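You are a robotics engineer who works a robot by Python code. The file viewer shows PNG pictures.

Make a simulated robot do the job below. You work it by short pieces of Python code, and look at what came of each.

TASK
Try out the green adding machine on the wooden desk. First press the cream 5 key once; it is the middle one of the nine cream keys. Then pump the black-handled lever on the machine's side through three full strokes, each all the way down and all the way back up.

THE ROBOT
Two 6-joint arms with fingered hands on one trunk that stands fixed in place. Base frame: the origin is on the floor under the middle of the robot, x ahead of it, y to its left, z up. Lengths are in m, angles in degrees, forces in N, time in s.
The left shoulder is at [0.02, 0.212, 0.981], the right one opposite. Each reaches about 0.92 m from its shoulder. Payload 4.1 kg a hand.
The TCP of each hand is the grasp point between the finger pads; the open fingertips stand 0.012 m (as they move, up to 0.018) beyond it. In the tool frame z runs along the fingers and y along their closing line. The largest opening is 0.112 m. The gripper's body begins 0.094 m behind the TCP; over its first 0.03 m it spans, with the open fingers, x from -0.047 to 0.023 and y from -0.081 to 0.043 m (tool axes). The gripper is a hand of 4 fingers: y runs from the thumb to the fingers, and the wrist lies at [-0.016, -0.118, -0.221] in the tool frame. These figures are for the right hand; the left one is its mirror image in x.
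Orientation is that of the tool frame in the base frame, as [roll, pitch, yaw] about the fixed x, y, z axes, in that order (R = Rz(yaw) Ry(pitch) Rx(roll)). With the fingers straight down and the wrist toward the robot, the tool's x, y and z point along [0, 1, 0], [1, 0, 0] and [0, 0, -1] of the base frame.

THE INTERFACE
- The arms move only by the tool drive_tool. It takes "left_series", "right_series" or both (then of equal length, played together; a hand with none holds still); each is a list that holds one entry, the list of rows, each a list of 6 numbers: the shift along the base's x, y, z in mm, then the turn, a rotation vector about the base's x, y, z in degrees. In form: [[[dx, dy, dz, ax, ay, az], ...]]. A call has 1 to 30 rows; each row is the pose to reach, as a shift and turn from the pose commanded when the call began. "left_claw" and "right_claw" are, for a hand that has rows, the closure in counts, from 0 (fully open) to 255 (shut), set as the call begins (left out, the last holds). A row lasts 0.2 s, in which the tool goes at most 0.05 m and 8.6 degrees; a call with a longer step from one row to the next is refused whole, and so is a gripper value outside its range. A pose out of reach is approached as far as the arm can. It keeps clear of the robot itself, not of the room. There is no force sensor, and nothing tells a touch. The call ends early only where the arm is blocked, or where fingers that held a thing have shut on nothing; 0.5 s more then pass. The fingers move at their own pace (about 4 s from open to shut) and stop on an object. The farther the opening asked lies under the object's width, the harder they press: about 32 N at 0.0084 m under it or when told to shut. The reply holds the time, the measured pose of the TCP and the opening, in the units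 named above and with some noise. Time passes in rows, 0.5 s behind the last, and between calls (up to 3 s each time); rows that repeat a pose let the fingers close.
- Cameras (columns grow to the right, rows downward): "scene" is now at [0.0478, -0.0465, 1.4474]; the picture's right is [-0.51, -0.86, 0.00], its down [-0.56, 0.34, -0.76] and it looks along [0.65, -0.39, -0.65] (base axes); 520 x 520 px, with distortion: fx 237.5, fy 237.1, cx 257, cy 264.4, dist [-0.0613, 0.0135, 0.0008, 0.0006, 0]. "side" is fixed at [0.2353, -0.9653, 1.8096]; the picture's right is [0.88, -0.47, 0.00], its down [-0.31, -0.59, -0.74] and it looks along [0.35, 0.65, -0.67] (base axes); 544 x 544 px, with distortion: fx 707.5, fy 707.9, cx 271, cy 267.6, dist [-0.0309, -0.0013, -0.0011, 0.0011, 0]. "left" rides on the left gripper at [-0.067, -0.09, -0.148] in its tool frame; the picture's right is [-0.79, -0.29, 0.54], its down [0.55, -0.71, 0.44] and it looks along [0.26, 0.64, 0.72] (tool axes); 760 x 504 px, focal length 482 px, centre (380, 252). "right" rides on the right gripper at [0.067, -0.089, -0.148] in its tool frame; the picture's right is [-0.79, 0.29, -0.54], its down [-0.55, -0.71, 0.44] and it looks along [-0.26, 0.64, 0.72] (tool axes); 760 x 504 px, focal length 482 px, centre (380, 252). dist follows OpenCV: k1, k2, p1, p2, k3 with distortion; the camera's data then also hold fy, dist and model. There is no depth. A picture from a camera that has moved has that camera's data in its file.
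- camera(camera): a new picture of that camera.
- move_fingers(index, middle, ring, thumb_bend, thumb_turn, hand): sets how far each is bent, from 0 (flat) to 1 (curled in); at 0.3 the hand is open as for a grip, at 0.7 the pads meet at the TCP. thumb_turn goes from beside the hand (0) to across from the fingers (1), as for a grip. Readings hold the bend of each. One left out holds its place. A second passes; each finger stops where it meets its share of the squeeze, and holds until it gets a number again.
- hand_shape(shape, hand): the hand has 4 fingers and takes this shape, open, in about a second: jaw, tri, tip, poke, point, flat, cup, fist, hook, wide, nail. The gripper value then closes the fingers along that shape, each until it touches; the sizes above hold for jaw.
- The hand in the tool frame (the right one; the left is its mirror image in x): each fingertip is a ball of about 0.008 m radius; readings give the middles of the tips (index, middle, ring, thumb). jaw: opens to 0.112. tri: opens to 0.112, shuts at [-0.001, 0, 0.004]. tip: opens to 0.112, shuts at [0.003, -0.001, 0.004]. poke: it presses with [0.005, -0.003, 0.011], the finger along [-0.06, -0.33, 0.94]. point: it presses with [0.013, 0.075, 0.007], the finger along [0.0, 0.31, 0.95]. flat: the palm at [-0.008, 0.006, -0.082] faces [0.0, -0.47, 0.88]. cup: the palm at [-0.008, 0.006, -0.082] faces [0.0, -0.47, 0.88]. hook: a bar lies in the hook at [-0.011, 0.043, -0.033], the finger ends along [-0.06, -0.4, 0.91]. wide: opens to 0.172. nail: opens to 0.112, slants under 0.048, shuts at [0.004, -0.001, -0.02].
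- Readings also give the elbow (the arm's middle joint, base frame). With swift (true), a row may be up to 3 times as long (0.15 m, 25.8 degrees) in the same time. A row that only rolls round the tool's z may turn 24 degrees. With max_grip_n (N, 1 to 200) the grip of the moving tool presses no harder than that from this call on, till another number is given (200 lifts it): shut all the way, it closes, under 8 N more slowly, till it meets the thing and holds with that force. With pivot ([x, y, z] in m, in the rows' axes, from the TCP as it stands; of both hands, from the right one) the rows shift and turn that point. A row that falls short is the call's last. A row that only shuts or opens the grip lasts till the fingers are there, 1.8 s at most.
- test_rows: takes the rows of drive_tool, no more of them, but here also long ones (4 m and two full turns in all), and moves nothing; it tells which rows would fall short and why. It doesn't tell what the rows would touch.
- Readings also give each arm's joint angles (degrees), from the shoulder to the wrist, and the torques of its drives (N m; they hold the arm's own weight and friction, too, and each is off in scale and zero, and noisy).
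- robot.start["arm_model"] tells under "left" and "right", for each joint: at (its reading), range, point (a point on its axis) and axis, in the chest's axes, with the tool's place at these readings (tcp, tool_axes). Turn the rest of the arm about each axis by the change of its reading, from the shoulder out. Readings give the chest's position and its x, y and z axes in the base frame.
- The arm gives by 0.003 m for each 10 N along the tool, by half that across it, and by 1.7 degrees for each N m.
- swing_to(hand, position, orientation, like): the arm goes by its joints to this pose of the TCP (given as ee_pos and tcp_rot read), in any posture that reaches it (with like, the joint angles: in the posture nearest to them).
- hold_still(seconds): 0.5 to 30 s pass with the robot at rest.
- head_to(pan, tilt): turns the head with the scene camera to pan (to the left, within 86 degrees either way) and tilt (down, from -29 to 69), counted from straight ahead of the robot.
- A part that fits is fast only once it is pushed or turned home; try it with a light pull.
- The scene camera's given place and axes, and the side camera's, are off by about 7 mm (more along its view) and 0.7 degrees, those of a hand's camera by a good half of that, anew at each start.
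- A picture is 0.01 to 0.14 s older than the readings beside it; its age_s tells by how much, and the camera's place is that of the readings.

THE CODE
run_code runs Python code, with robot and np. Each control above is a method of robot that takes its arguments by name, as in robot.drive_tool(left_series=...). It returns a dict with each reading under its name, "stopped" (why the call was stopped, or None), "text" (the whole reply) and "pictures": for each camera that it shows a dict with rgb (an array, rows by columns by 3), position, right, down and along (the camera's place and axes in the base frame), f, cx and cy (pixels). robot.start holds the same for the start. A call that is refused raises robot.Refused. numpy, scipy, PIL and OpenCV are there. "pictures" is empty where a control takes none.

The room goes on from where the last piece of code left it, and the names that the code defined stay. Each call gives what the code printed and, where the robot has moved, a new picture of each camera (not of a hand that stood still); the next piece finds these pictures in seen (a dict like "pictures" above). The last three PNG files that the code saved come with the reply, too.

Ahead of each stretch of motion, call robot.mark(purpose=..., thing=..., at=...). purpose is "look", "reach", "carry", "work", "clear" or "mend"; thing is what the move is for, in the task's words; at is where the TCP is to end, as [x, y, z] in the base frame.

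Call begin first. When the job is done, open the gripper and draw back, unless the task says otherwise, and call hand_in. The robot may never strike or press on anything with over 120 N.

Request:
begin()

```text
The code runs in /workdir/runs/start0.
time_s: 0.0
left_ee_pos: [0.462, 0.042, 1.1369]
left_tcp_rot: [180.0, 0.0, 69.4]
left_grip_width: 0.1116
left_shape: jaw
left_bend: [0.3, 0.3, 0.3, 0.3, 0.97]
left_fingertips: [[-0.012, 0.0636, 0.0036], [0.0104, 0.0638, 0.0041], [0.0337, 0.0644, -0.0007], [0.0, -0.0642, 0.0018]]
left_joint angles: [-42.2, 13.4, 0.0, 98.6, -34.7, 49.6, 34.0]
left_joint torques: [-3.44, -11.0, -0.21, -6.71, -1.74, -0.99, 0.05]
left_elbow: [0.1117, 0.261, 1.3449]
right_ee_pos: [0.4073, -0.4636, 1.1394]
right_tcp_rot: [180.0, -0.1, 69.3]
right_grip_width: 0.1115
right_shape: jaw
right_bend: [0.3, 0.3, 0.3, 0.3, 0.97]
right_fingertips: [[0.0121, 0.0624, 0.004], [-0.0107, 0.0642, 0.0046], [-0.034, 0.0642, -0.0003], [-0.0004, -0.0638, 0.0017]]
right_joint angles: [5.8, -6.5, 0.0, 98.5, -32.2, 50.8, 20.6]
right_joint torques: [-2.5, -7.73, -0.23, -6.41, -1.28, -1.06, 0.03]
right_elbow: [0.0141, -0.3391, 1.3303]
chest position: [0.0003, 0.0008, 0.9806]
chest axes: [[1.0, 0.0, 0.0], [0.0, 1.0, 0.0], [0.0, 0.0, 1.0]]
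head pan, tilt: [-30.9, 40.8]
at 0 s; pictures: scene, right, left, side
```

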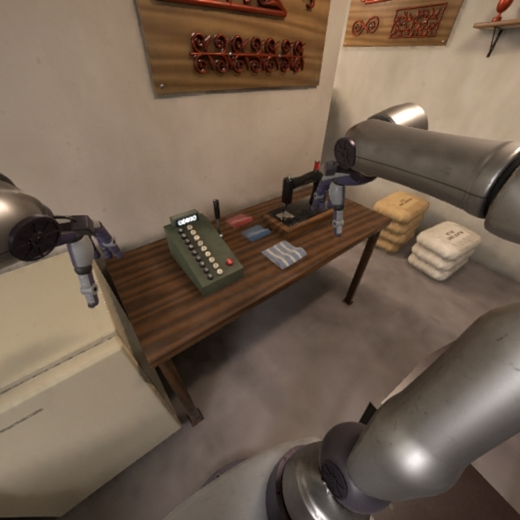

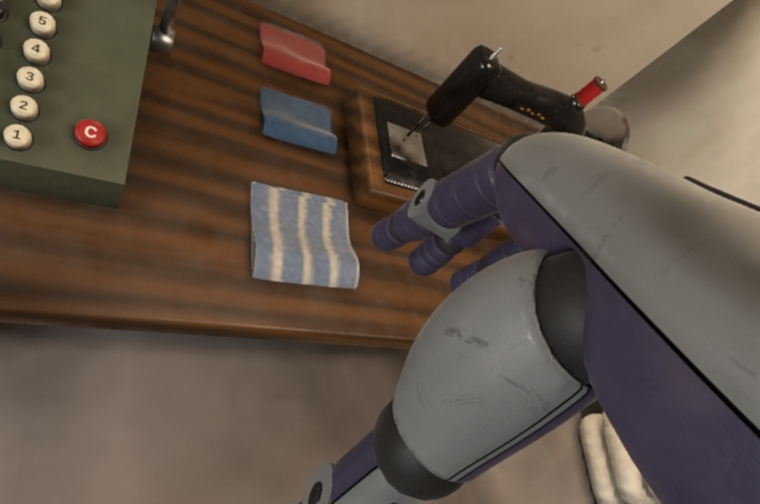

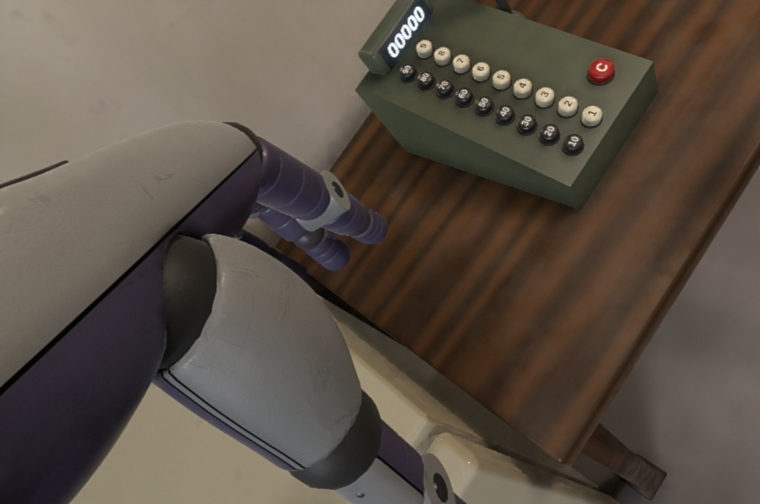

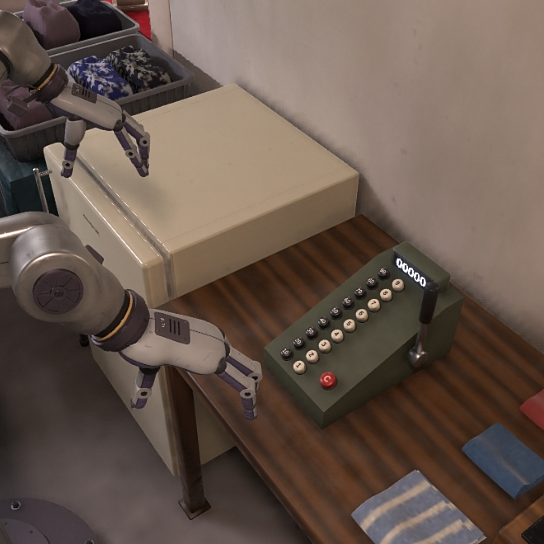

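```python
import numpy as np, cv2
from PIL import Image
print(robot.start.keys())
P=robot.start['pictures']
for k,v in P.items():
    print(k,{a:(b if a!='rgb' else b.shape) for a,b in v.items()})
print(robot.start['arm_model'])
def crop(p,box,s,name):
    im=Image.fromarray(p['rgb']).crop(box)
    im=im.resize((im.width*s,im.height*s),Image.BICUBIC); im.save(name)
crop(P['side'],(250,225,480,440),5,'a.png')
crop(P['scene'],(150,185,270,305),8,'b.png')
crop(P['left'],(340,0,680,220),3,'c.png')
```

```text
dict_keys(['stopped', 'text', 'time_s', 'left_ee_pos', 'left_tcp_rot', 'left_grip_width', 'left_shape', 'left_bend', 'left_fingertips', 'left_joint angles', 'left_joint torques', 'left_elbow', 'right_ee_pos', 'right_tcp_rot', 'right_grip_width', 'right_shape', 'right_bend', 'right_fingertips', 'right_joint angles', 'right_joint torques', 'right_elbow', 'chest position', 'chest axes', 'head pan, tilt', 'pictures', 'arm_model'])
scene {'position': array([ 0.0478, -0.0465,  1.4474]), 'right': array([-0.5136, -0.858 ,  0.    ]), 'down': array([-0.5604,  0.3355, -0.7573]), 'along': array([ 0.6497, -0.3889, -0.6531]), 'f': 237.5, 'cx': 257.0, 'cy': 264.4, 'fy': 237.1, 'dist': array([-0.0613,  0.0135,  0.0008,  0.0006,  0.    ]), 'model': 'radial', 'age_s': 0.113, 'rgb': (520, 520, 3)}
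right {'position': array([ 0.3471, -0.3676,  1.2884]), 'right': array([-0.0105, -0.8433,  0.5374]), 'down': array([-0.8594, -0.2671, -0.4359]), 'along': array([ 0.5111, -0.4664, -0.7219]), 'f': 482.3, 'cx': 380.0, 'cy': 252.0, 'age_s': 0.114, 'rgb': (504, 760, 3)}
left {'position': array([0.3555, 0.0085, 1.2843]), 'right': array([-0.5476, -0.64  , -0.5389]), 'down': array([-0.4704,  0.7682, -0.4343]), 'along': array([ 0.692 ,  0.0156, -0.7217]), 'f': 482.3, 'cx': 380.0, 'cy': 252.0, 'age_s': 0.125, 'rgb': (504, 760, 3)}
side {'position': array([ 0.2353, -0.9653,  1.8096]), 'right': array([ 0.8832, -0.469 ,  0.    ]), 'down': array([-0.3147, -0.5927, -0.7414]), 'along': array([ 0.3477,  0.6549, -0.671 ]), 'f': 707.5, 'cx': 271.0, 'cy': 267.6, 'fy': 707.9, 'dist': array([-0.0309, -0.0013, -0.0011,  0.0011,  0.    ]), 'model': 'radial', 'age_s': 0.12, 'rgb': (544, 544, 3)}
{'left': {'at': [-42.2, 13.35, 0.0, 98.62, -34.71, 49.58, 33.98], 'range': [[-129.0, 129.0], [-84.0, 118.0], [0.0, 0.0], [2.0, 147.0], [-164.0, 164.0], [-115.0, 115.0], [-172.0, 172.0]], 'point': [[0.02, 0.1566, -0.1514], [0.02, 0.2119, 0.0], [0.0391, 0.2329, 0.108], [0.1099, 0.2567, 0.3603], [0.1817, 0.1955, 0.3827], [0.3573, 0.098, 0.3774], [0.3967, 0.0832, 0.3215]], 'axis': [[0.0, 0.3429, 0.9394], [0.6718, 0.6959, -0.254], [0.0, 0.0, 0.0], [0.6718, 0.6959, -0.254], [-0.687, 0.7135, 0.1379], [0.7101, 0.6186, 0.3363], [-0.5631, 0.2121, 0.7987]], 'slides': [False, False, False, False, False, False, False], 'tcp': [0.462, 0.0409, 0.156], 'tool_axes': [[0.3525, 0.9358, 0.0], [0.9358, -0.3525, -0.0001], [-0.0001, 0.0, -1.0]]}, 'right': {'at': [5.83, -6.49, 0.0, 98.5, -32.22, 50.81, 20.56], 'range': [[-129.0, 129.0], [-84.0, 118.0], [0.0, 0.0], [2.0, 147.0], [-164.0, 164.0], [-115.0, 115.0], [-172.0, 172.0]],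 'point': [[0.02, -0.1566, -0.1514], [0.02, -0.2119, 0.0], [0.0075, -0.2488, 0.1047], [0.0141, -0.3396, 0.3515], [0.1047, -0.3596, 0.3795], [0.2903, -0.4366, 0.3797], [0.3297, -0.4514, 0.3238]], 'axis': [[0.0, 0.3429, -0.9394], [0.1016, 0.9345, 0.3411], [0.0, 0.0, 0.0], [0.1016, 0.9345, 0.3411], [0.9942, -0.0834, -0.0678], [0.0674, 0.9751, -0.2113], [0.5633, -0.2119, -0.7986]], 'slides': [False, False, False, False, False, False, False], 'tcp': [0.4067, -0.4628, 0.1584], 'tool_axes': [[0.3523, 0.9359, 0.0001], [0.9359, -0.3523, 0.0], [0.0, 0.0001, -1.0]]}}
at 0 s; pictures: a.png, b.png, c.png
```

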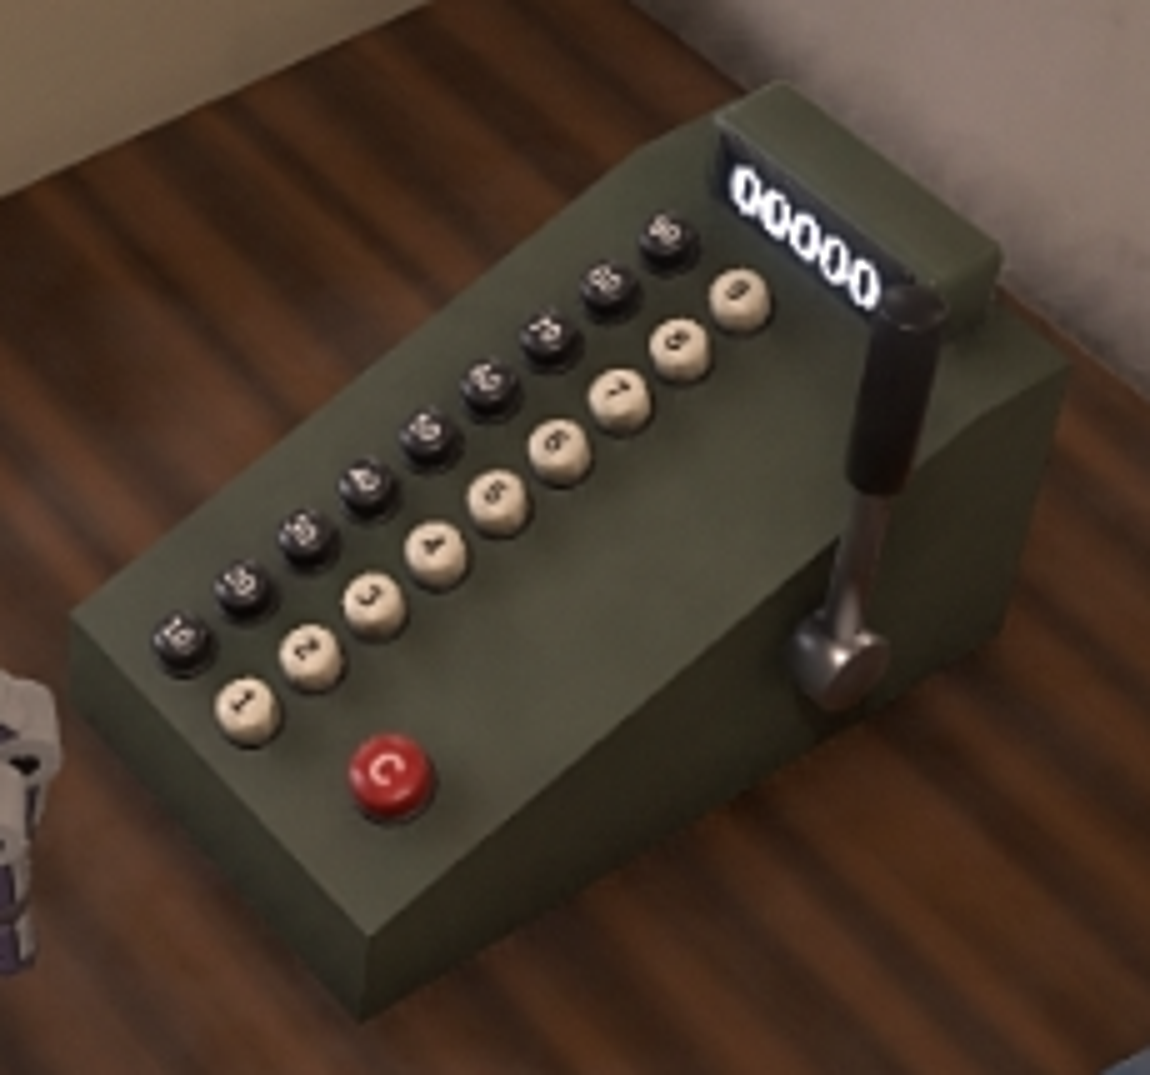

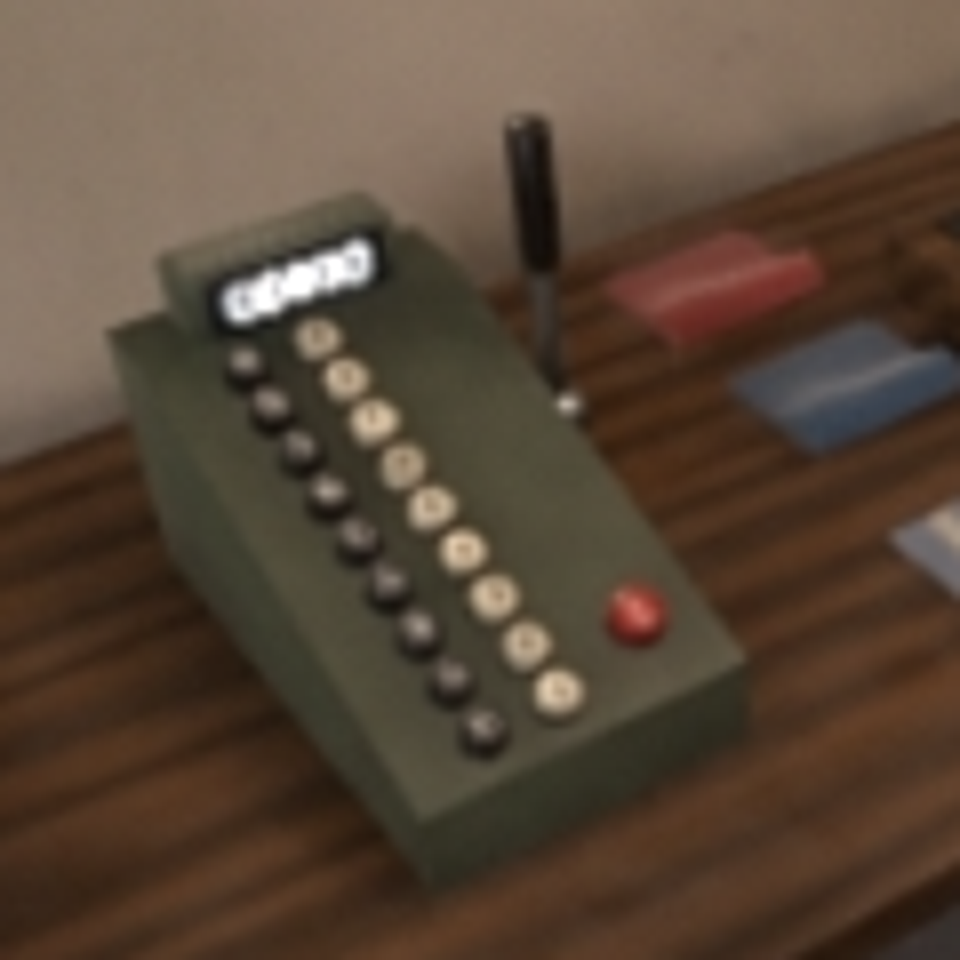

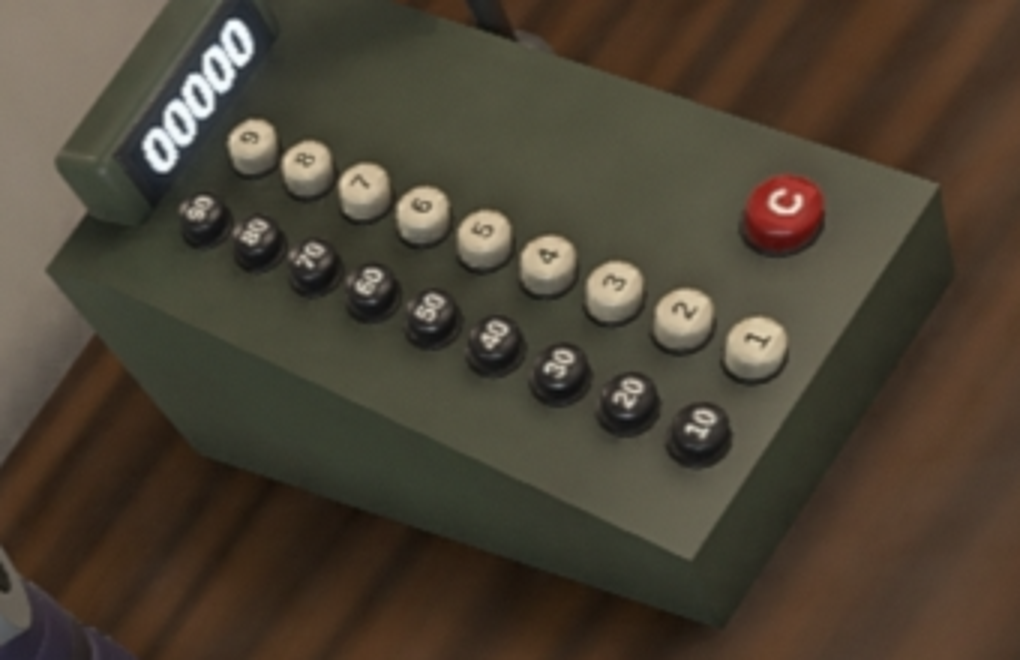

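```python
crop(P['right'],(0,0,220,220),5,'a.png')
crop(P['side'],(385,260,475,380),10,'b.png')
crop(P['scene'],(195,190,240,250),18,'c.png')
```

```text
at 0 s; pictures: a.png, b.png, c.png
```

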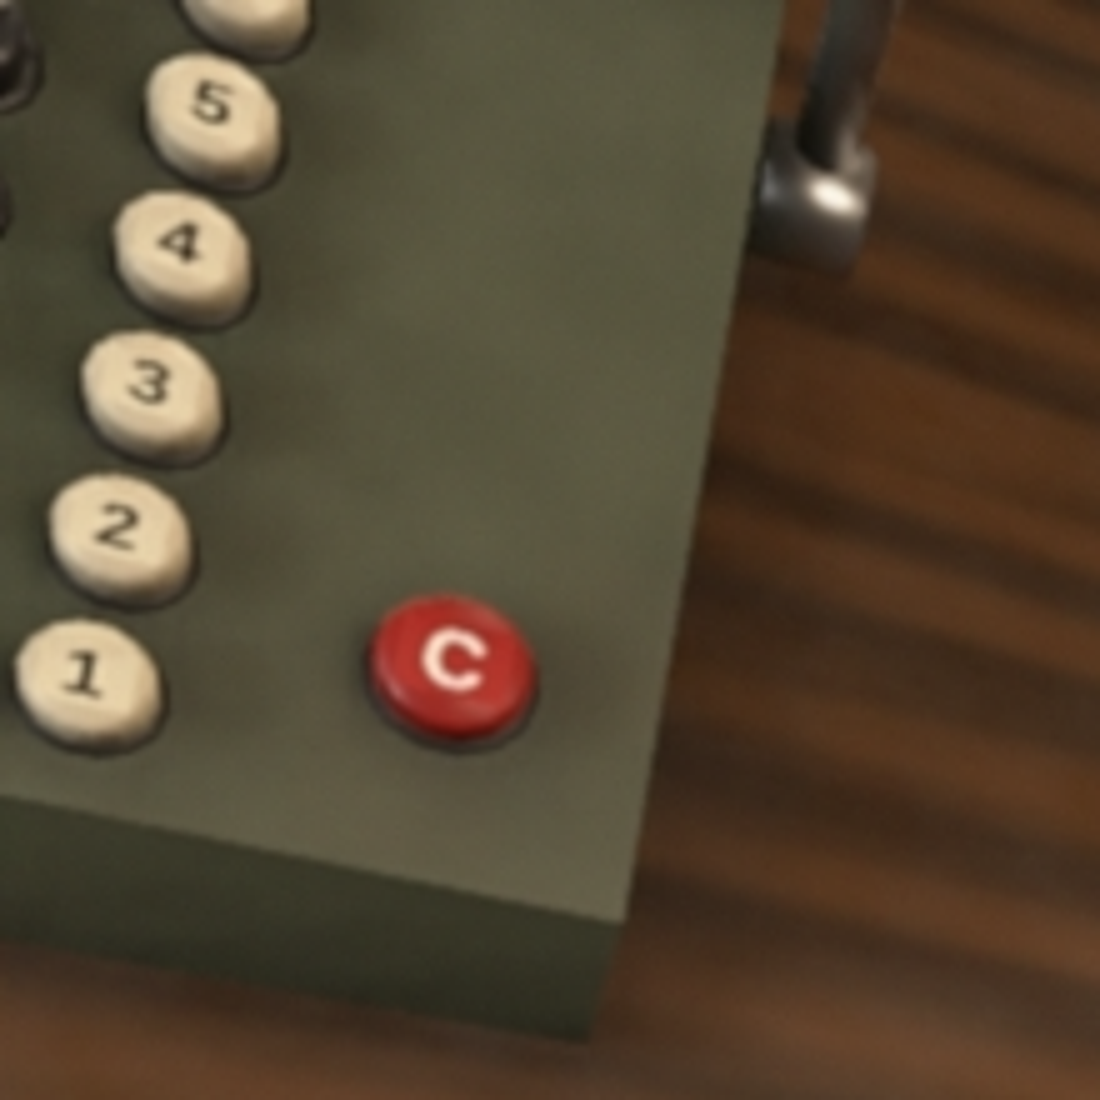

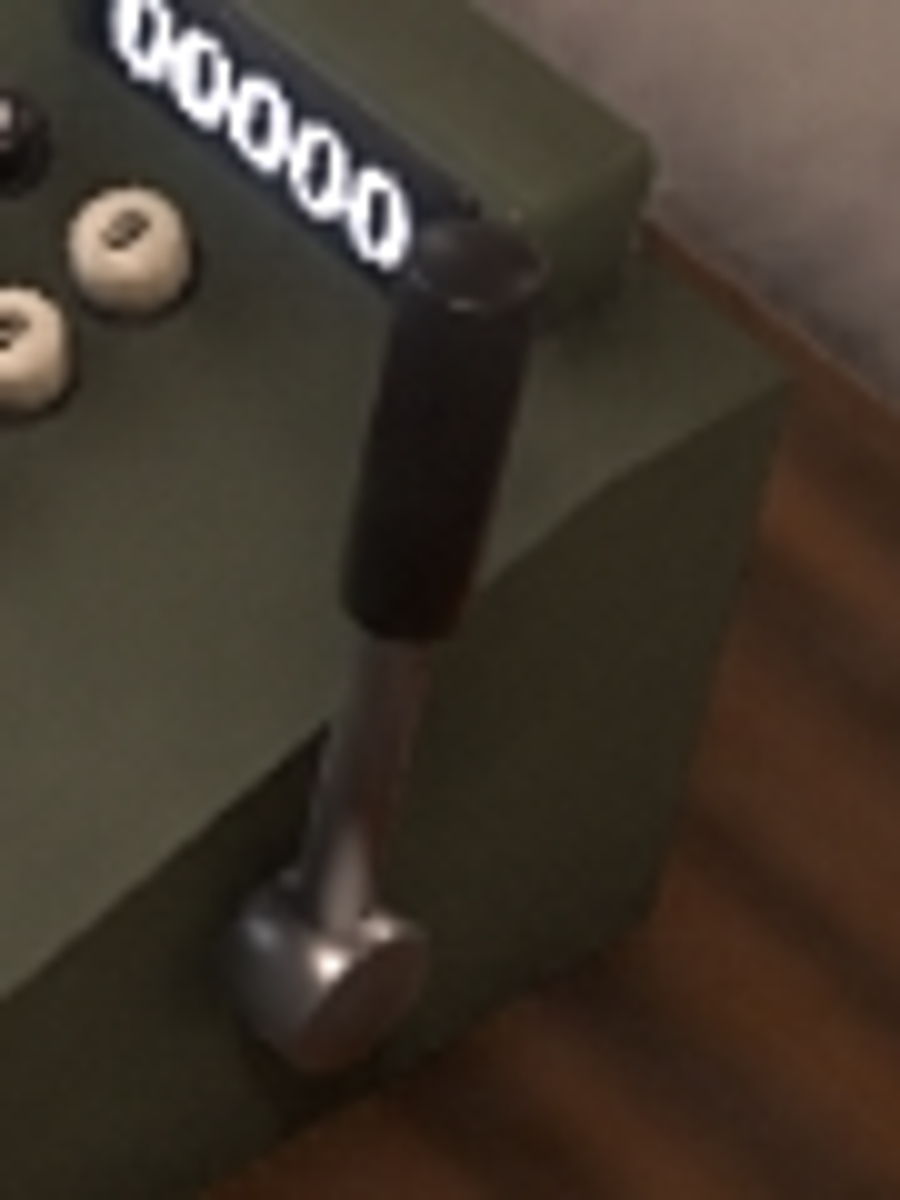

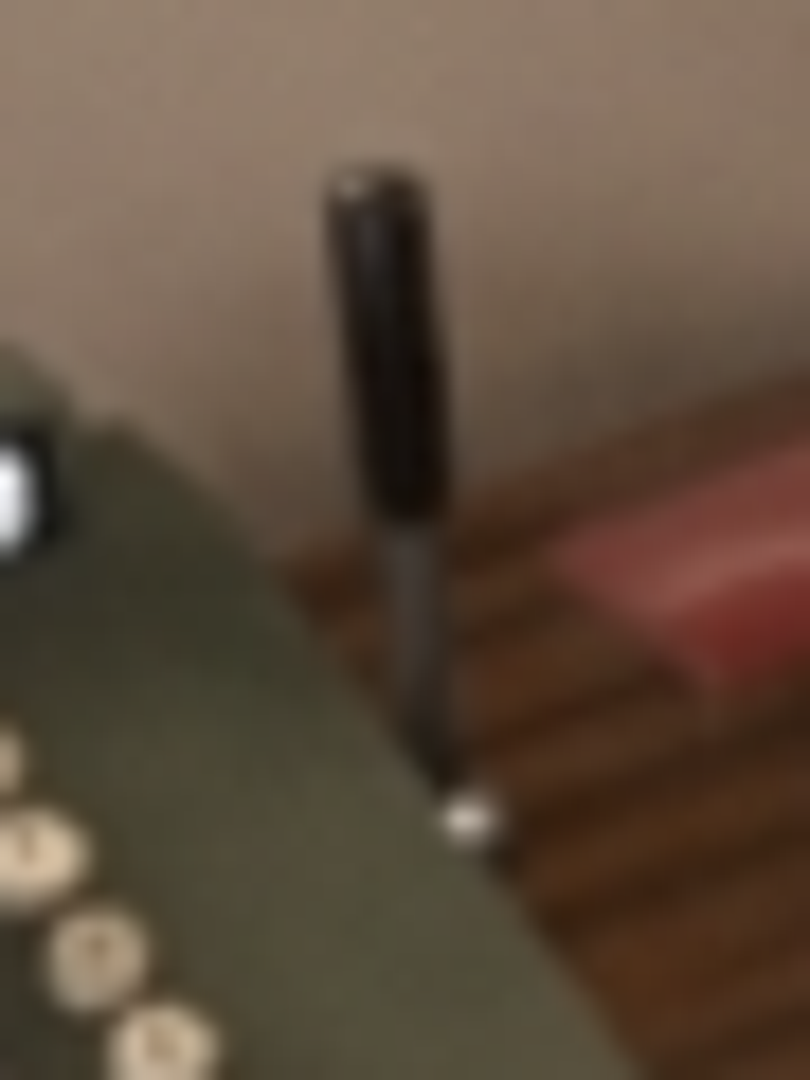

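```python
from scipy.optimize import least_squares
from scipy.spatial.transform import Rotation as Rot
np.set_printoptions(precision=4,suppress=True,linewidth=160)
def proj(p,X,d=np.zeros(6)):
    R=np.array([p['right'],p['down'],p['along']])
    c=(np.asarray(X)-p['position'])@R.T
    c=Rot.from_rotvec(d[3:]).apply(c-d[:3])
    x=c[...,0]/c[...,2];y=c[...,1]/c[...,2]
    if 'dist' in p:
        k1,k2,p1,p2,k3=p['dist'];r2=x*x+y*y;g=1+k1*r2+k2*r2*r2+k3*r2**3
        x,y=x*g+2*p1*x*y+p2*(r2+2*x*x),y*g+p1*(r2+2*y*y)+2*p2*x*y
    return np.stack([p['f']*x+p['cx'],p.get('fy',p['f'])*y+p['cy']],-1)
PIC={k+'0':(k,v) for k,v in P.items()}
OBS=[]
def add(pic,off,s,d,sig=0.6):
    for n,(u,v) in d.items(): OBS.append((pic,n,np.array([off[0]+u/s,off[1]+v/s]),sig))
add('side0',(250,225),5,dict(k1=(242,702),k2=(306,649),k3=(369,596),k4=(432,545),k5=(494,493),k6=(556,442),k7=(617,391),k8=(677,341),k9=(737,290),C=(388,770),b1=(178,635),b2=(240,582),b3=(303,530),b4=(364,479),b5=(426,428),b6=(486,378),b7=(546,328),b8=(605,279),b9=(664,231),FRt=(372,936),FRb=(362,1022),FLt=(71,613),BRt=(1071,364),BRb=(1000,634),MRt=(982,416),MLt=(636,152)))
add('scene0',(150,185),8,dict(k1=(559,689),k2=(526,640),k3=(494,593),k4=(463,547),k5=(432,503),k6=(402,460),k7=(373,417),k8=(345,375),k9=(317,335),C=(637,611),b1=(483,727),b2=(451,677),b3=(419,628),b4=(388,581),b5=(357,535),b6=(327,490),b7=(298,446),b8=(270,404),b9=(243,362),FRt=(746,658),FLt=(419,823),FLb=(434,891),FRb=(746,727),BLt=(105,331)))
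add('left0',(340,0),3,dict(k1=(758,340),k2=(685,311),k3=(615,283),k4=(548,256),k5=(484,230),k6=(422,206),k7=(363,182),k8=(305,159),k9=(250,137),C=(786,203),b1=(701,424),b2=(629,392),b3=(560,362),b4=(494,333),b5=(430,306),b6=(370,280),b7=(311,256),b8=(255,232),b9=(200,209),FRt=(939,184),FLt=(692,560),FLb=(722,628),FRb=(955,272),BLt=(47,270),BLb=(200,454)))
add('right0',(0,0),5,dict(k1=(83,673),k2=(116,527),k3=(149,383),k4=(180,242),k5=(211,104),C=(454,660),FRt=(625,921),FRb=(590,1042)))
add('side0',(385,260),10,dict(Htop=(474,262),Hbot=(405,598),hub=(325,975)),1.0)
add('scene0',(195,190),18,dict(Htop=(376,188),Hbot=(408,508)),0.7)
add('right0',(0,0),5,dict(hub=(812,203)),2.0)
def ba(verbose=True,extra=None):
    names=sorted({o[1] for o in OBS if sum(q[1]==o[1] for q in OBS)>1})
    cams=['scene','side','left','right']
    sg={'scene':[.006,.006,.009]+[np.radians(.6)]*3,'side':[.006,.006,.009]+[np.radians(.6)]*3,'left':[.003]*3+[np.radians(.35)]*3,'right':[.003]*3+[np.radians(.35)]*3}
    def un(x): return {c:x[6*i:6*i+6] for i,c in enumerate(cams)},{n:x[24+3*i:27+3*i] for i,n in enumerate(names)}
    def res(x):
        D,X=un(x);r=[]
        for c in cams:r+=list(D[c]/sg[c])
        for pic,n,uv,s in OBS:
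            if n in X:
                c,p=PIC[pic];r+=list((proj(p,X[n],D[c])-uv)/s)
        for pic,Xk,uv,s in KNOWN:
            c,p=PIC[pic];r+=list((proj(p,Xk,D[c])-uv)/s)
        if extra: r+=list(extra(X))
        return np.array(r)
    x0=np.r_[np.zeros(24),np.tile([.65,-.2,.85],len(names))]
    s=least_squares(res,x0,x_scale=0.01)
    D,X=un(s.x)
    cov=np.linalg.inv(s.jac.T@s.jac);_,S=un(np.sqrt(np.diag(cov)))
    if verbose:
        print('rms',np.sqrt(np.mean(s.fun**2)),'max',abs(s.fun).max())
        for c in cams:print(c,D[c][:3],np.degrees(D[c][3:]))
        for n in names:print(n,X[n],S[n])
    return D,X
KNOWN=[]
D,X=ba()
```

```text
rms 0.24204769027869846 max 1.5261001926559399
scene [-0.0001  0.0043  0.0053] [ 0.9157 -0.0735  0.5237]
side [ 0.0023 -0.0005  0.0019] [-0.081  -0.4447  0.1498]
left [-0.0005  0.0001 -0.0014] [-0.155   0.0089 -0.0481]
right [ 0.0004 -0.0002  0.0003] [-0.0363 -0.0238 -0.1016]
BLt [ 0.9707 -0.14    0.902 ] [0.0212 0.0057 0.0136]
C [ 0.7063 -0.3167  0.8306] [0.0046 0.0031 0.0055]
FLb [ 0.6505 -0.1781  0.7565] [0.0063 0.0042 0.01  ]
FLt [ 0.6521 -0.1798  0.8042] [0.0043 0.003  0.0059]
FRb [ 0.6754 -0.3593  0.753 ] [0.0046 0.0034 0.0063]
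FRt [ 0.6757 -0.3594  0.8035] [0.0045 0.0033 0.0058]
Hbot [ 0.8771 -0.3499  0.9272] [0.0063 0.0039 0.0058]
Htop [ 0.8753 -0.3504  1.0085] [0.0061 0.0039 0.0051]
b1 [ 0.6749 -0.2224  0.8237] [0.0044 0.003  0.0056]
b2 [ 0.7027 -0.2189  0.8347] [0.0046 0.0031 0.0055]
b3 [ 0.7309 -0.2154  0.845 ] [0.0048 0.0031 0.0055]
b4 [ 0.7588 -0.212   0.8555] [0.005  0.0031 0.0054]
b5 [ 0.7873 -0.2083  0.8655] [0.0052 0.0031 0.0054]
b6 [ 0.815  -0.2048  0.8757] [0.0055 0.0032 0.0054]
b7 [ 0.8434 -0.201   0.8855] [0.0057 0.0032 0.0053]
b8 [ 0.8713 -0.1974  0.8956] [0.0059 0.0033 0.0053]
b9 [ 0.8997 -0.1937  0.9056] [0.0062 0.0033 0.0053]
hub [ 0.8778 -0.3502  0.8294] [0.0067 0.0042 0.007 ]
k1 [ 0.6792 -0.2618  0.8247] [0.0043 0.003  0.0054]
k2 [ 0.7074 -0.2584  0.8347] [0.0045 0.0031 0.0054]
k3 [ 0.7356 -0.255   0.8448] [0.0048 0.0031 0.0054]
k4 [ 0.7637 -0.2515  0.8549] [0.005  0.0031 0.0053]
k5 [ 0.7918 -0.2481  0.8652] [0.0052 0.0031 0.0053]
k6 [ 0.8203 -0.2445  0.8751] [0.0055 0.0032 0.0053]
k7 [ 0.8483 -0.2411  0.8854] [0.0057 0.0032 0.0053]
k8 [ 0.8766 -0.2375  0.8957] [0.0059 0.0033 0.0053]
k9 [ 0.9047 -0.2339  0.906 ] [0.0062 0.0033 0.0053]
at 0 s; pictures: none, as the robot has not moved
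```

```python
S0=robot.start
def Rof(r,h='right'): return Rot.from_euler('xyz',r[h+'_tcp_rot'],degrees=True)
def tips(r,h='right'): return np.array(r[h+'_ee_pos'])+Rof(r,h).apply(np.array(r[h+'_fingertips']))
AM=S0['arm_model']['right'];CH=np.array([0,0,0.981])
def fk(q):
    R=Rot.identity();t=np.zeros(3);pts=[]
    for i in range(7):
        a=np.array(AM['axis'][i]);p=np.array(AM['point'][i])
        pts.append(R.apply(p)+t+CH)
        if np.linalg.norm(a)<.1: continue
        Ri=Rot.from_rotvec(a/np.linalg.norm(a)*np.radians(q[i]-AM['at'][i]))
        t=R.apply(p-Ri.apply(p))+t;R=R*Ri
    return R.apply(AM['tcp'])+t+CH,R*Rot.from_matrix(np.array(AM['tool_axes']).T),np.array(pts)
def ik(p,R,q0):
    idx=[0,1,3,4,5,6];rg=np.array(AM['range'])[idx]
    def full(x): q=np.zeros(7);q[idx]=x;return q
    def res(x):
        a,b,_=fk(full(x));return np.r_[(a-p)*1000,np.degrees((b*R.inv()).as_rotvec())*3]
    s=least_squares(res,np.clip(np.array(q0)[idx],rg[:,0]+.1,rg[:,1]-.1),bounds=(rg[:,0],rg[:,1]))
    return full(s.x),np.linalg.norm(s.fun)
R_DOWN=Rot.from_matrix(np.array([[0,1,0],[1,0,0],[0,0,-1.]]).T)
def Rt(yaw,tilt): return Rot.from_euler('z',yaw,degrees=True)*Rot.from_euler('y',-tilt,degrees=True)*R_DOWN
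q0=S0['right_joint angles']
for yaw in (7,0):
  for tilt in (20,30,39):
    q,e=ik(X['k5'],Rt(yaw,tilt),q0);print('key',yaw,tilt,q.round(0),round(e,1),fk(q)[2][[3,5]].round(3).tolist())
for yaw in (7,0,-8):
  for tilt in (32,36,40,44,50):
    q,e=ik(np.array([.873,-.35,.99]),Rt(yaw,tilt),q0);print('lev',yaw,tilt,q.round(0),round(e,1),fk(q)[2][[3,5]].round(3).tolist())
def overlay(p,d,box,s,name,pts=(),rad=0.008,lines=()):
    im=Image.fromarray(p['rgb']).crop(box);im=np.array(im.resize((im.width*s,im.height*s),Image.BICUBIC))
    for Q in pts:
        uv=(proj(p,Q,d)-box[:2])*s;z=(Q-p['position'])@p['along']
        if z>0: cv2.circle(im,tuple(int(round(a)) for a in uv),max(2,int(rad*p['f']/z*s)),(0,255,0),1)
    for L in lines:
        uv=((proj(p,np.array(L),d)-box[:2])*s).round().astype(np.int32);cv2.polylines(im,[uv],False,(0,255,255),1)
    Image.fromarray(im).save(name)
allt=np.r_[tips(S0),tips(S0,'left')]
overlay(P['side'],D['side'],(40,120,290,440),4,'a.png',allt)
overlay(P['right'],D['right'],(350,150,520,320),6,'b.png',tips(S0))
overlay(P['scene'],D['scene'],(60,170,360,320),4,'c.png',allt)
```

```text
key 7 20 [  1.  55.   0.  67. -23.   3.   2.] 11.5 [[0.347, -0.28, 1.149], [0.616, -0.304, 1.035]]
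key 7 30 [  1.  54.   0.  74.   5. -14. -26.] 0.0 [[0.342, -0.28, 1.158], [0.582, -0.29, 0.998]]
key 7 39 [  2.  54.   0.  83.  -7. -32. -16.] 0.0 [[0.344, -0.287, 1.152], [0.564, -0.293, 0.963]]
key 0 20 [   9.   54.    0.   74. -155.    8.  133.] 0.0 [[0.339, -0.322, 1.142], [0.605, -0.265, 1.033]]
key 0 30 [ -1.  54.   0.  69.  37. -14. -54.] 0.0 [[0.343, -0.273, 1.159], [0.579, -0.265, 0.998]]
key 0 39 [ -1.  55.   0.  81.  10. -33. -28.] 0.0 [[0.346, -0.272, 1.155], [0.561, -0.265, 0.963]]
lev 7 32 [  16.   68.    0.   23. -145.  -24.  121.] 8.1 [[0.365, -0.34, 1.05], [0.65, -0.388, 1.107]]
lev 7 36 [  16.   68.    0.   25. -135.  -22.  111.] 0.0 [[0.365, -0.339, 1.049], [0.651, -0.394, 1.1]]
lev 7 40 [ 11.  60.   0.  48. -77. -13.  53.] 0.0 [[0.355, -0.326, 1.102], [0.644, -0.395, 1.084]]
lev 7 44 [ 10.  60.   0.  51. -56. -16.  32.] 0.0 [[0.354, -0.32, 1.109], [0.638, -0.395, 1.067]]
lev 7 50 [ 10.  60.   0.  53. -42. -23.  18.] 0.0 [[0.354, -0.32, 1.109], [0.631, -0.396, 1.042]]
lev 0 32 [  10.   59.    0.   48. -104.   -3.   81.] 7.0 [[0.353, -0.323, 1.109], [0.648, -0.363, 1.106]]
lev 0 36 [  7.  60.   0.  47. -62.  -1.  41.] 0.0 [[0.358, -0.303, 1.113], [0.647, -0.366, 1.1]]
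lev 0 40 [  5.  60.   0.  43. -20.  -1.  -1.] 0.0 [[0.359, -0.291, 1.117], [0.64, -0.366, 1.084]]
lev 0 44 [  5.  59.   0.  47. -15.  -8.  -6.] 0.0 [[0.356, -0.295, 1.122], [0.634, -0.366, 1.067]]
lev 0 50 [  6.  59.   0.  53. -15. -19.  -6.] 0.0 [[0.355, -0.301, 1.122], [0.628, -0.366, 1.042]]
lev -8 32 [  6.  61.   0.  45. -82.   9.  64.] 0.0 [[0.361, -0.295, 1.111], [0.655, -0.336, 1.115]]
lev -8 36 [  11.   59.    0.   46. -142.    3.  122.] 0.0 [[0.353, -0.328, 1.107], [0.647, -0.335, 1.1]]
lev -8 40 [  12.   60.    0.   36.  152.   -3. -172.] 5.1 [[0.353, -0.331, 1.103], [0.638, -0.326, 1.081]]
lev -8 44 [  13.   59.    0.   39.  150.    4. -170.] 1.2 [[0.35, -0.336, 1.104], [0.634, -0.331, 1.066]]
lev -8 50 [  3.  59.   0.  47.  19. -17. -38.] 0.0 [[0.357, -0.284, 1.126], [0.628, -0.332, 1.042]]
at 0 s; pictures: a.png, b.png, c.png
```

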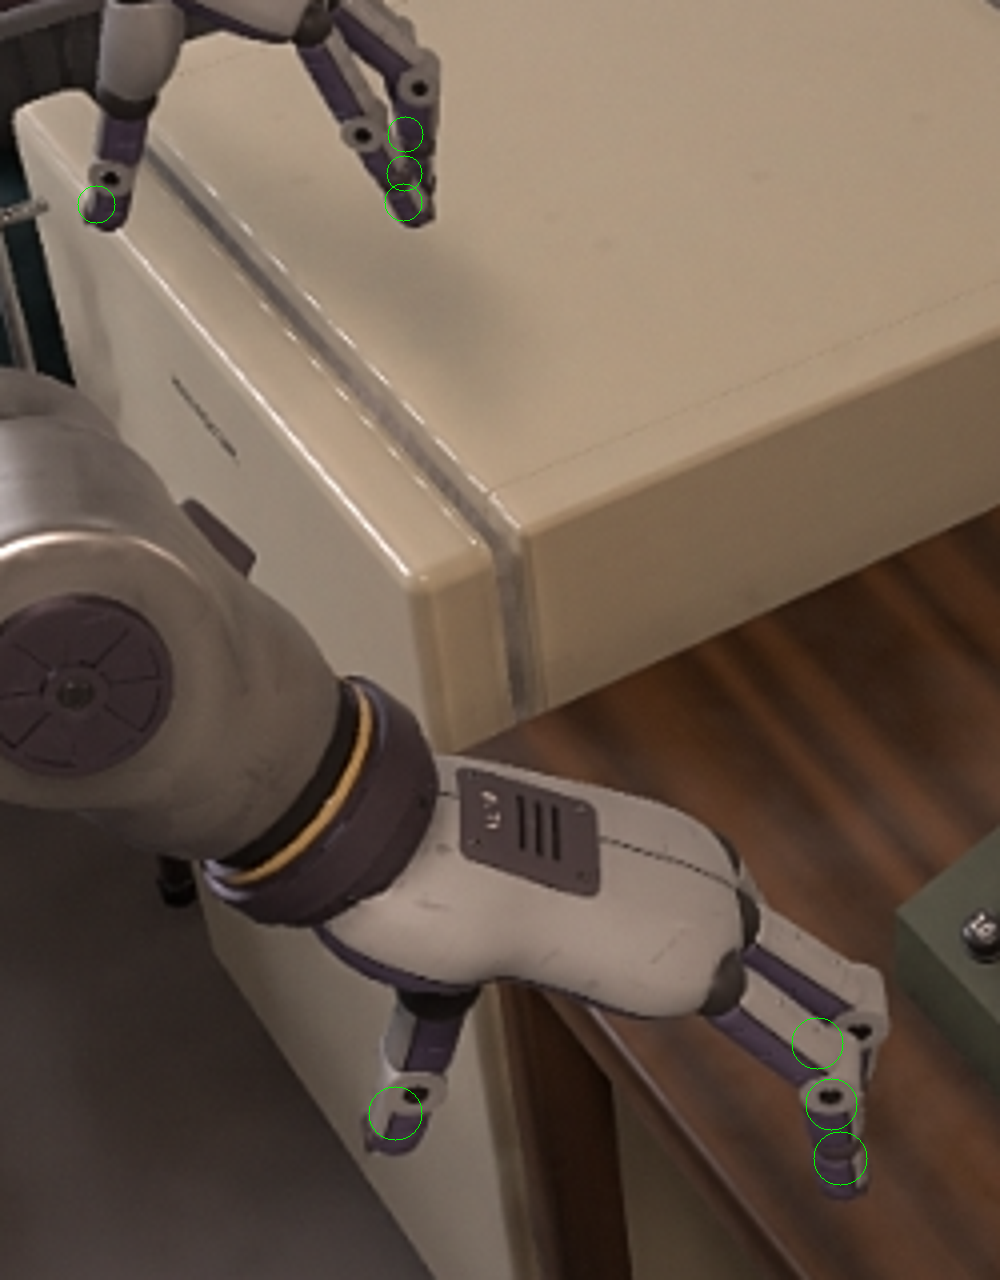

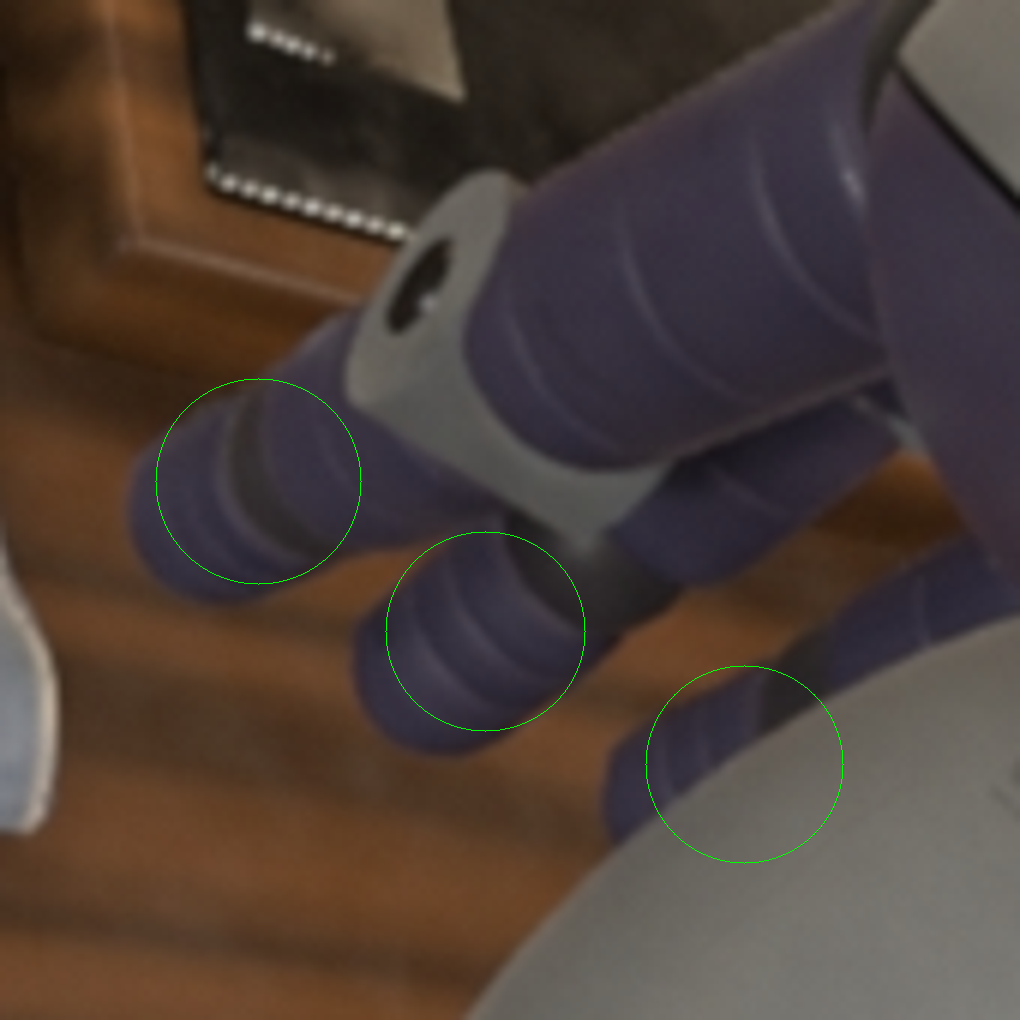

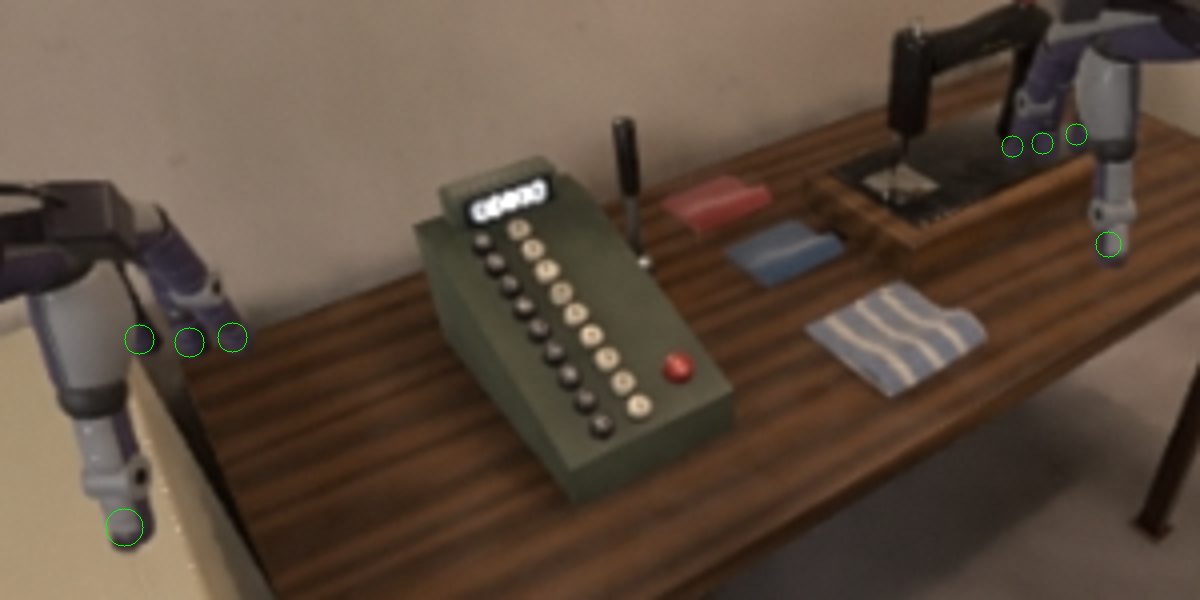

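```python
IDX=[0,1,3,4,5,6]
def jac(q):
    p,R,_=fk(q);J=[]
    for i in IDX:
        qq=np.array(q,float);qq[i]+=.01;a,b,_=fk(qq)
        J.append(np.r_[(a-p),(b*R.inv()).as_rotvec()]/np.radians(.01))
    return np.array(J).T
W=np.array([1,1,1,.25,.25,.25])
def ik(p,R,q0,n=60):
    q=np.array(q0,float)
    for _ in range(n):
        a,b,_=fk(q);e=np.r_[p-a,(R*b.inv()).as_rotvec()]*W
        if np.linalg.norm(e)<2e-5:break
        J=jac(q)*W[:,None]
        dq=np.degrees(J.T@np.linalg.solve(J@J.T+1e-5*np.eye(6),e));m=abs(dq).max()
        q[IDX]+=dq*min(1,8/m)
    return q,np.linalg.norm(e)*1000
def sv(q):
    J=jac(q)*W[:,None];return np.linalg.svd(J)[1][-1]*np.sign(np.linalg.det(J))
print('start',sv(q0))
u=np.array([np.cos(np.radians(7.05)),np.sin(np.radians(7.05)),0]);v=np.array([-u[1],u[0],0]);ez=np.array([0,0,1.])
hub=np.array([.877,-.350,.829])
def lev(th,r): return hub+r*(np.cos(np.radians(th))*ez-np.sin(np.radians(th))*u)
for yaw in (7,14):
 for t0 in (38,42,46):
  q=np.array([5,55,0,90,-10,-60,-10.]);out=[]
  for th in (80,60,45,30,20,10,5,0):
    q,e=ik(lev(th,.16),Rt(yaw,t0+(68-t0)*min(th,70)/70),q);out.append((th,q.round(0).tolist(),round(e,1),round(sv(q),3)))
  print(yaw,t0);[print('  ',o) for o in out]
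nk=-np.sin(np.radians(19.7))*u+np.cos(np.radians(19.7))*ez
for tilt in (32,36,39):
  for h in (.07,0):
    q,e=ik(X['k5']+nk*(h+.01),Rt(7,tilt),[2,54,0,83,-7,-32,-16]);print(tilt,h,q.round(0),e,sv(q))
```

```text
start 0.06956193045671957
7 38
   (80, [22.0, 59.0, 0.0, 98.0, -34.0, -83.0, -8.0], np.float64(0.0), np.float64(-0.122))
   (60, [19.0, 52.0, 0.0, 97.0, -31.0, -71.0, -5.0], np.float64(0.0), np.float64(-0.114))
   (45, [15.0, 48.0, 0.0, 92.0, -29.0, -55.0, -2.0], np.float64(0.0), np.float64(-0.096))
   (30, [12.0, 48.0, 0.0, 82.0, -30.0, -38.0, 3.0], np.float64(0.0), np.float64(-0.071))
   (20, [10.0, 50.0, 0.0, 72.0, -34.0, -27.0, 8.0], np.float64(0.0), np.float64(-0.051))
   (10, [10.0, 54.0, 0.0, 60.0, -47.0, -17.0, 23.0], np.float64(0.0), np.float64(-0.03))
   (5, [10.0, 57.0, 0.0, 53.0, -64.0, -13.0, 40.0], np.float64(0.0), np.float64(-0.019))
   (0, [14.0, 64.0, 0.0, 38.0, -108.0, -15.0, 84.0], np.float64(0.0), np.float64(-0.006))
7 42
   (80, [22.0, 59.0, 0.0, 98.0, -34.0, -83.0, -8.0], np.float64(0.0), np.float64(-0.122))
   (60, [19.0, 52.0, 0.0, 97.0, -31.0, -72.0, -5.0], np.float64(0.0), np.float64(-0.114))
   (45, [16.0, 48.0, 0.0, 92.0, -29.0, -57.0, -2.0], np.float64(0.0), np.float64(-0.099))
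   (30, [12.0, 48.0, 0.0, 82.0, -29.0, -42.0, 2.0], np.float64(0.0), np.float64(-0.076))
   (20, [11.0, 50.0, 0.0, 73.0, -32.0, -31.0, 7.0], np.float64(0.0), np.float64(-0.058))
   (10, [10.0, 54.0, 0.0, 62.0, -41.0, -21.0, 16.0], np.float64(0.0), np.float64(-0.038))
   (5, [10.0, 57.0, 0.0, 55.0, -50.0, -17.0, 26.0], np.float64(0.0), np.float64(-0.028))
   (0, [11.0, 61.0, 0.0, 47.0, -69.0, -14.0, 45.0], np.float64(0.0), np.float64(-0.017))
7 46
   (80, [22.0, 59.0, 0.0, 98.0, -34.0, -83.0, -8.0], np.float64(0.0), np.float64(-0.122))
   (60, [19.0, 53.0, 0.0, 97.0, -31.0, -72.0, -5.0], np.float64(0.0), np.float64(-0.115))
   (45, [16.0, 49.0, 0.0, 92.0, -29.0, -60.0, -2.0], np.float64(0.0), np.float64(-0.101))
   (30, [13.0, 49.0, 0.0, 83.0, -29.0, -45.0, 1.0], np.float64(0.0), np.float64(-0.081))
   (20, [11.0, 51.0, 0.0, 74.0, -31.0, -36.0, 5.0], np.float64(0.0), np.float64(-0.065))
   (10, [10.0, 54.0, 0.0, 63.0, -37.0, -26.0, 12.0], np.float64(0.0), np.float64(-0.047))
   (5, [10.0, 57.0, 0.0, 57.0, -42.0, -22.0, 18.0], np.float64(0.0), np.float64(-0.037))
   (0, [10.0, 61.0, 0.0, 50.0, -53.0, -18.0, 29.0], np.float64(0.0), np.float64(-0.026))
14 38
   (80, [26.0, 60.0, 0.0, 94.0, -44.0, -80.0, -2.0], np.float64(0.0), np.float64(-0.112))
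   (60, [22.0, 53.0, 0.0, 94.0, -42.0, -70.0, 2.0], np.float64(0.0), np.float64(-0.104))
   (45, [19.0, 49.0, 0.0, 89.0, -42.0, -55.0, 7.0], np.float64(0.0), np.float64(-0.087))
   (30, [16.0, 49.0, 0.0, 79.0, -47.0, -40.0, 16.0], np.float64(0.0), np.float64(-0.065))
   (20, [14.0, 51.0, 0.0, 69.0, -55.0, -31.0, 26.0], np.float64(0.0), np.float64(-0.046))
   (10, [14.0, 57.0, 0.0, 56.0, -76.0, -24.0, 48.0], np.float64(0.0), np.float64(-0.027))
   (5, [16.0, 62.0, 0.0, 42.0, -99.0, -24.0, 72.0], np.float64(0.0), np.float64(-0.014))
   (0, [18.0, 71.0, 0.0, 19.0, -130.0, -30.0, 105.0], np.float64(14.9), np.float64(0.008))
14 42
   (80, [26.0, 60.0, 0.0, 94.0, -44.0, -80.0, -2.0], np.float64(0.0), np.float64(-0.112))
   (60, [22.0, 53.0, 0.0, 94.0, -42.0, -70.0, 2.0], np.float64(0.0), np.float64(-0.105))
   (45, [19.0, 49.0, 0.0, 89.0, -42.0, -57.0, 7.0], np.float64(0.0), np.float64(-0.09))
   (30, [16.0, 50.0, 0.0, 79.0, -45.0, -43.0, 14.0], np.float64(0.0), np.float64(-0.069))
   (20, [15.0, 52.0, 0.0, 70.0, -52.0, -34.0, 23.0], np.float64(0.0), np.float64(-0.052))
   (10, [14.0, 56.0, 0.0, 58.0, -66.0, -27.0, 38.0], np.float64(0.0), np.float64(-0.034))
   (5, [15.0, 60.0, 0.0, 49.0, -80.0, -24.0, 53.0], np.float64(0.0), np.float64(-0.022))
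   (0, [17.0, 69.0, 0.0, 28.0, -110.0, -26.0, 85.0], np.float64(3.9), np.float64(-0.002))
14 46
   (80, [26.0, 60.0, 0.0, 94.0, -44.0, -80.0, -2.0], np.float64(0.0), np.float64(-0.112))
   (60, [22.0, 53.0, 0.0, 94.0, -42.0, -71.0, 2.0], np.float64(0.0), np.float64(-0.105))
   (45, [19.0, 50.0, 0.0, 89.0, -41.0, -59.0, 6.0], np.float64(0.0), np.float64(-0.092))
   (30, [16.0, 50.0, 0.0, 80.0, -44.0, -47.0, 13.0], np.float64(0.0), np.float64(-0.073))
   (20, [15.0, 52.0, 0.0, 71.0, -49.0, -38.0, 20.0], np.float64(0.0), np.float64(-0.058))
   (10, [14.0, 57.0, 0.0, 60.0, -59.0, -30.0, 31.0], np.float64(0.0), np.float64(-0.041))
   (5, [14.0, 60.0, 0.0, 52.0, -68.0, -27.0, 41.0], np.float64(0.0), np.float64(-0.03))
   (0, [15.0, 65.0, 0.0, 40.0, -85.0, -25.0, 59.0], np.float64(0.0), np.float64(-0.015))
32 0.07 [ -1.  44.   0.  80.  11. -12. -31.] 0.0007952231816318151 -0.0215590282717809
32 0 [  1.  52.   0.  77.   1. -18. -23.] 0.00015274038228899961 -0.03647445268098245
36 0.07 [ -1.  44.   0.  86.   1. -21. -22.] 0.018219770583000873 -0.04217333187917062
36 0 [  1.  53.   0.  81.  -4. -26. -18.] 0.011954231465856396 -0.053777856338357445
39 0.07 [ -0.  44.   0.  89.  -3. -27. -19.] 0.0014375912798372 -0.05442273748867721
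39 0 [  2.  53.   0.  84.  -6. -31. -16.] 5.328144663593832e-05 -0.06492500591139191
at 0 s; pictures: none, as the robot has not moved
```

```python
Rk=Rt(5,37)
ball=np.array([0.0055,-0.0004,0.0035])
pre=X['k5']+nk*(0.008+0.045)-Rk.apply(ball)
qpre,e=ik(pre,Rk,[2,54,0,83,-7,-32,-16]);print(pre,qpre,e,sv(qpre))
for s in np.linspace(0,1,9):
    print(fk(np.array(q0)*(1-s)+qpre*s)[0])
robot.mark(purpose='reach',thing='cream 5 key',at=pre.tolist())
r=robot.hand_shape(shape='poke',hand='right')
print(r['text'])
```

```text
[ 0.7728 -0.2559  0.9182] [ -0.1934  46.5775   0.      85.1061   2.5734 -24.99   -22.8994] 0.00036258459845025067 -0.04932137458000046
[ 0.4068 -0.4625  1.1395]
[ 0.4728 -0.4336  1.119 ]
[ 0.5336 -0.4029  1.0969]
[ 0.589  -0.3719  1.0731]
[ 0.6387 -0.3422  1.0474]
[ 0.6823 -0.315   1.0193]
[ 0.7196 -0.2912  0.9886]
[ 0.75   -0.2714  0.9549]
[ 0.7728 -0.2559  0.9182]
time_s: 1.6
left_ee_pos: [0.462, 0.042, 1.1369]
left_tcp_rot: [180.0, 0.0, 69.4]
left_grip_width: 0.1116
left_shape: jaw
left_bend: [0.3, 0.3, 0.3, 0.3, 0.97]
left_fingertips: [[-0.012, 0.0636, 0.0036], [0.0104, 0.0638, 0.0041], [0.0337, 0.0644, -0.0007], [0.0, -0.0642, 0.0018]]
left_joint angles: [-42.2, 13.4, 0.0, 98.6, -34.7, 49.6, 34.0]
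left_joint torques: [-3.42, -11.02, -0.18, -6.74, -1.73, -0.96, 0.06]
left_elbow: [0.1117, 0.261, 1.3449]
right_ee_pos: [0.4073, -0.4635, 1.1394]
right_tcp_rot: [180.0, -0.1, 69.3]
right_grip_width: 0.0
right_shape: poke
right_bend: [0.63, 0.89, 0.89, 0.0, 0.06]
right_fingertips: [[0.007, 0.0107, 0.0074], [-0.0104, -0.0131, -0.0308], [-0.0278, -0.0182, -0.036], [0.043, 0.0426, -0.0339]]
right_joint angles: [5.8, -6.5, 0.0, 98.5, -32.2, 50.8, 20.6]
right_joint torques: [-2.61, -8.15, -0.21, -6.2, -1.29, -1.14, 0.06]
right_elbow: [0.0141, -0.3391, 1.3303]
chest position: [0.0003, 0.0008, 0.9806]
chest axes: [[1.0, 0.0, 0.0], [0.0, 1.0, 0.0], [0.0, 0.0, 1.0]]
head pan, tilt: [-30.9, 40.8]
at 2 s; pictures: scene, right, side
```

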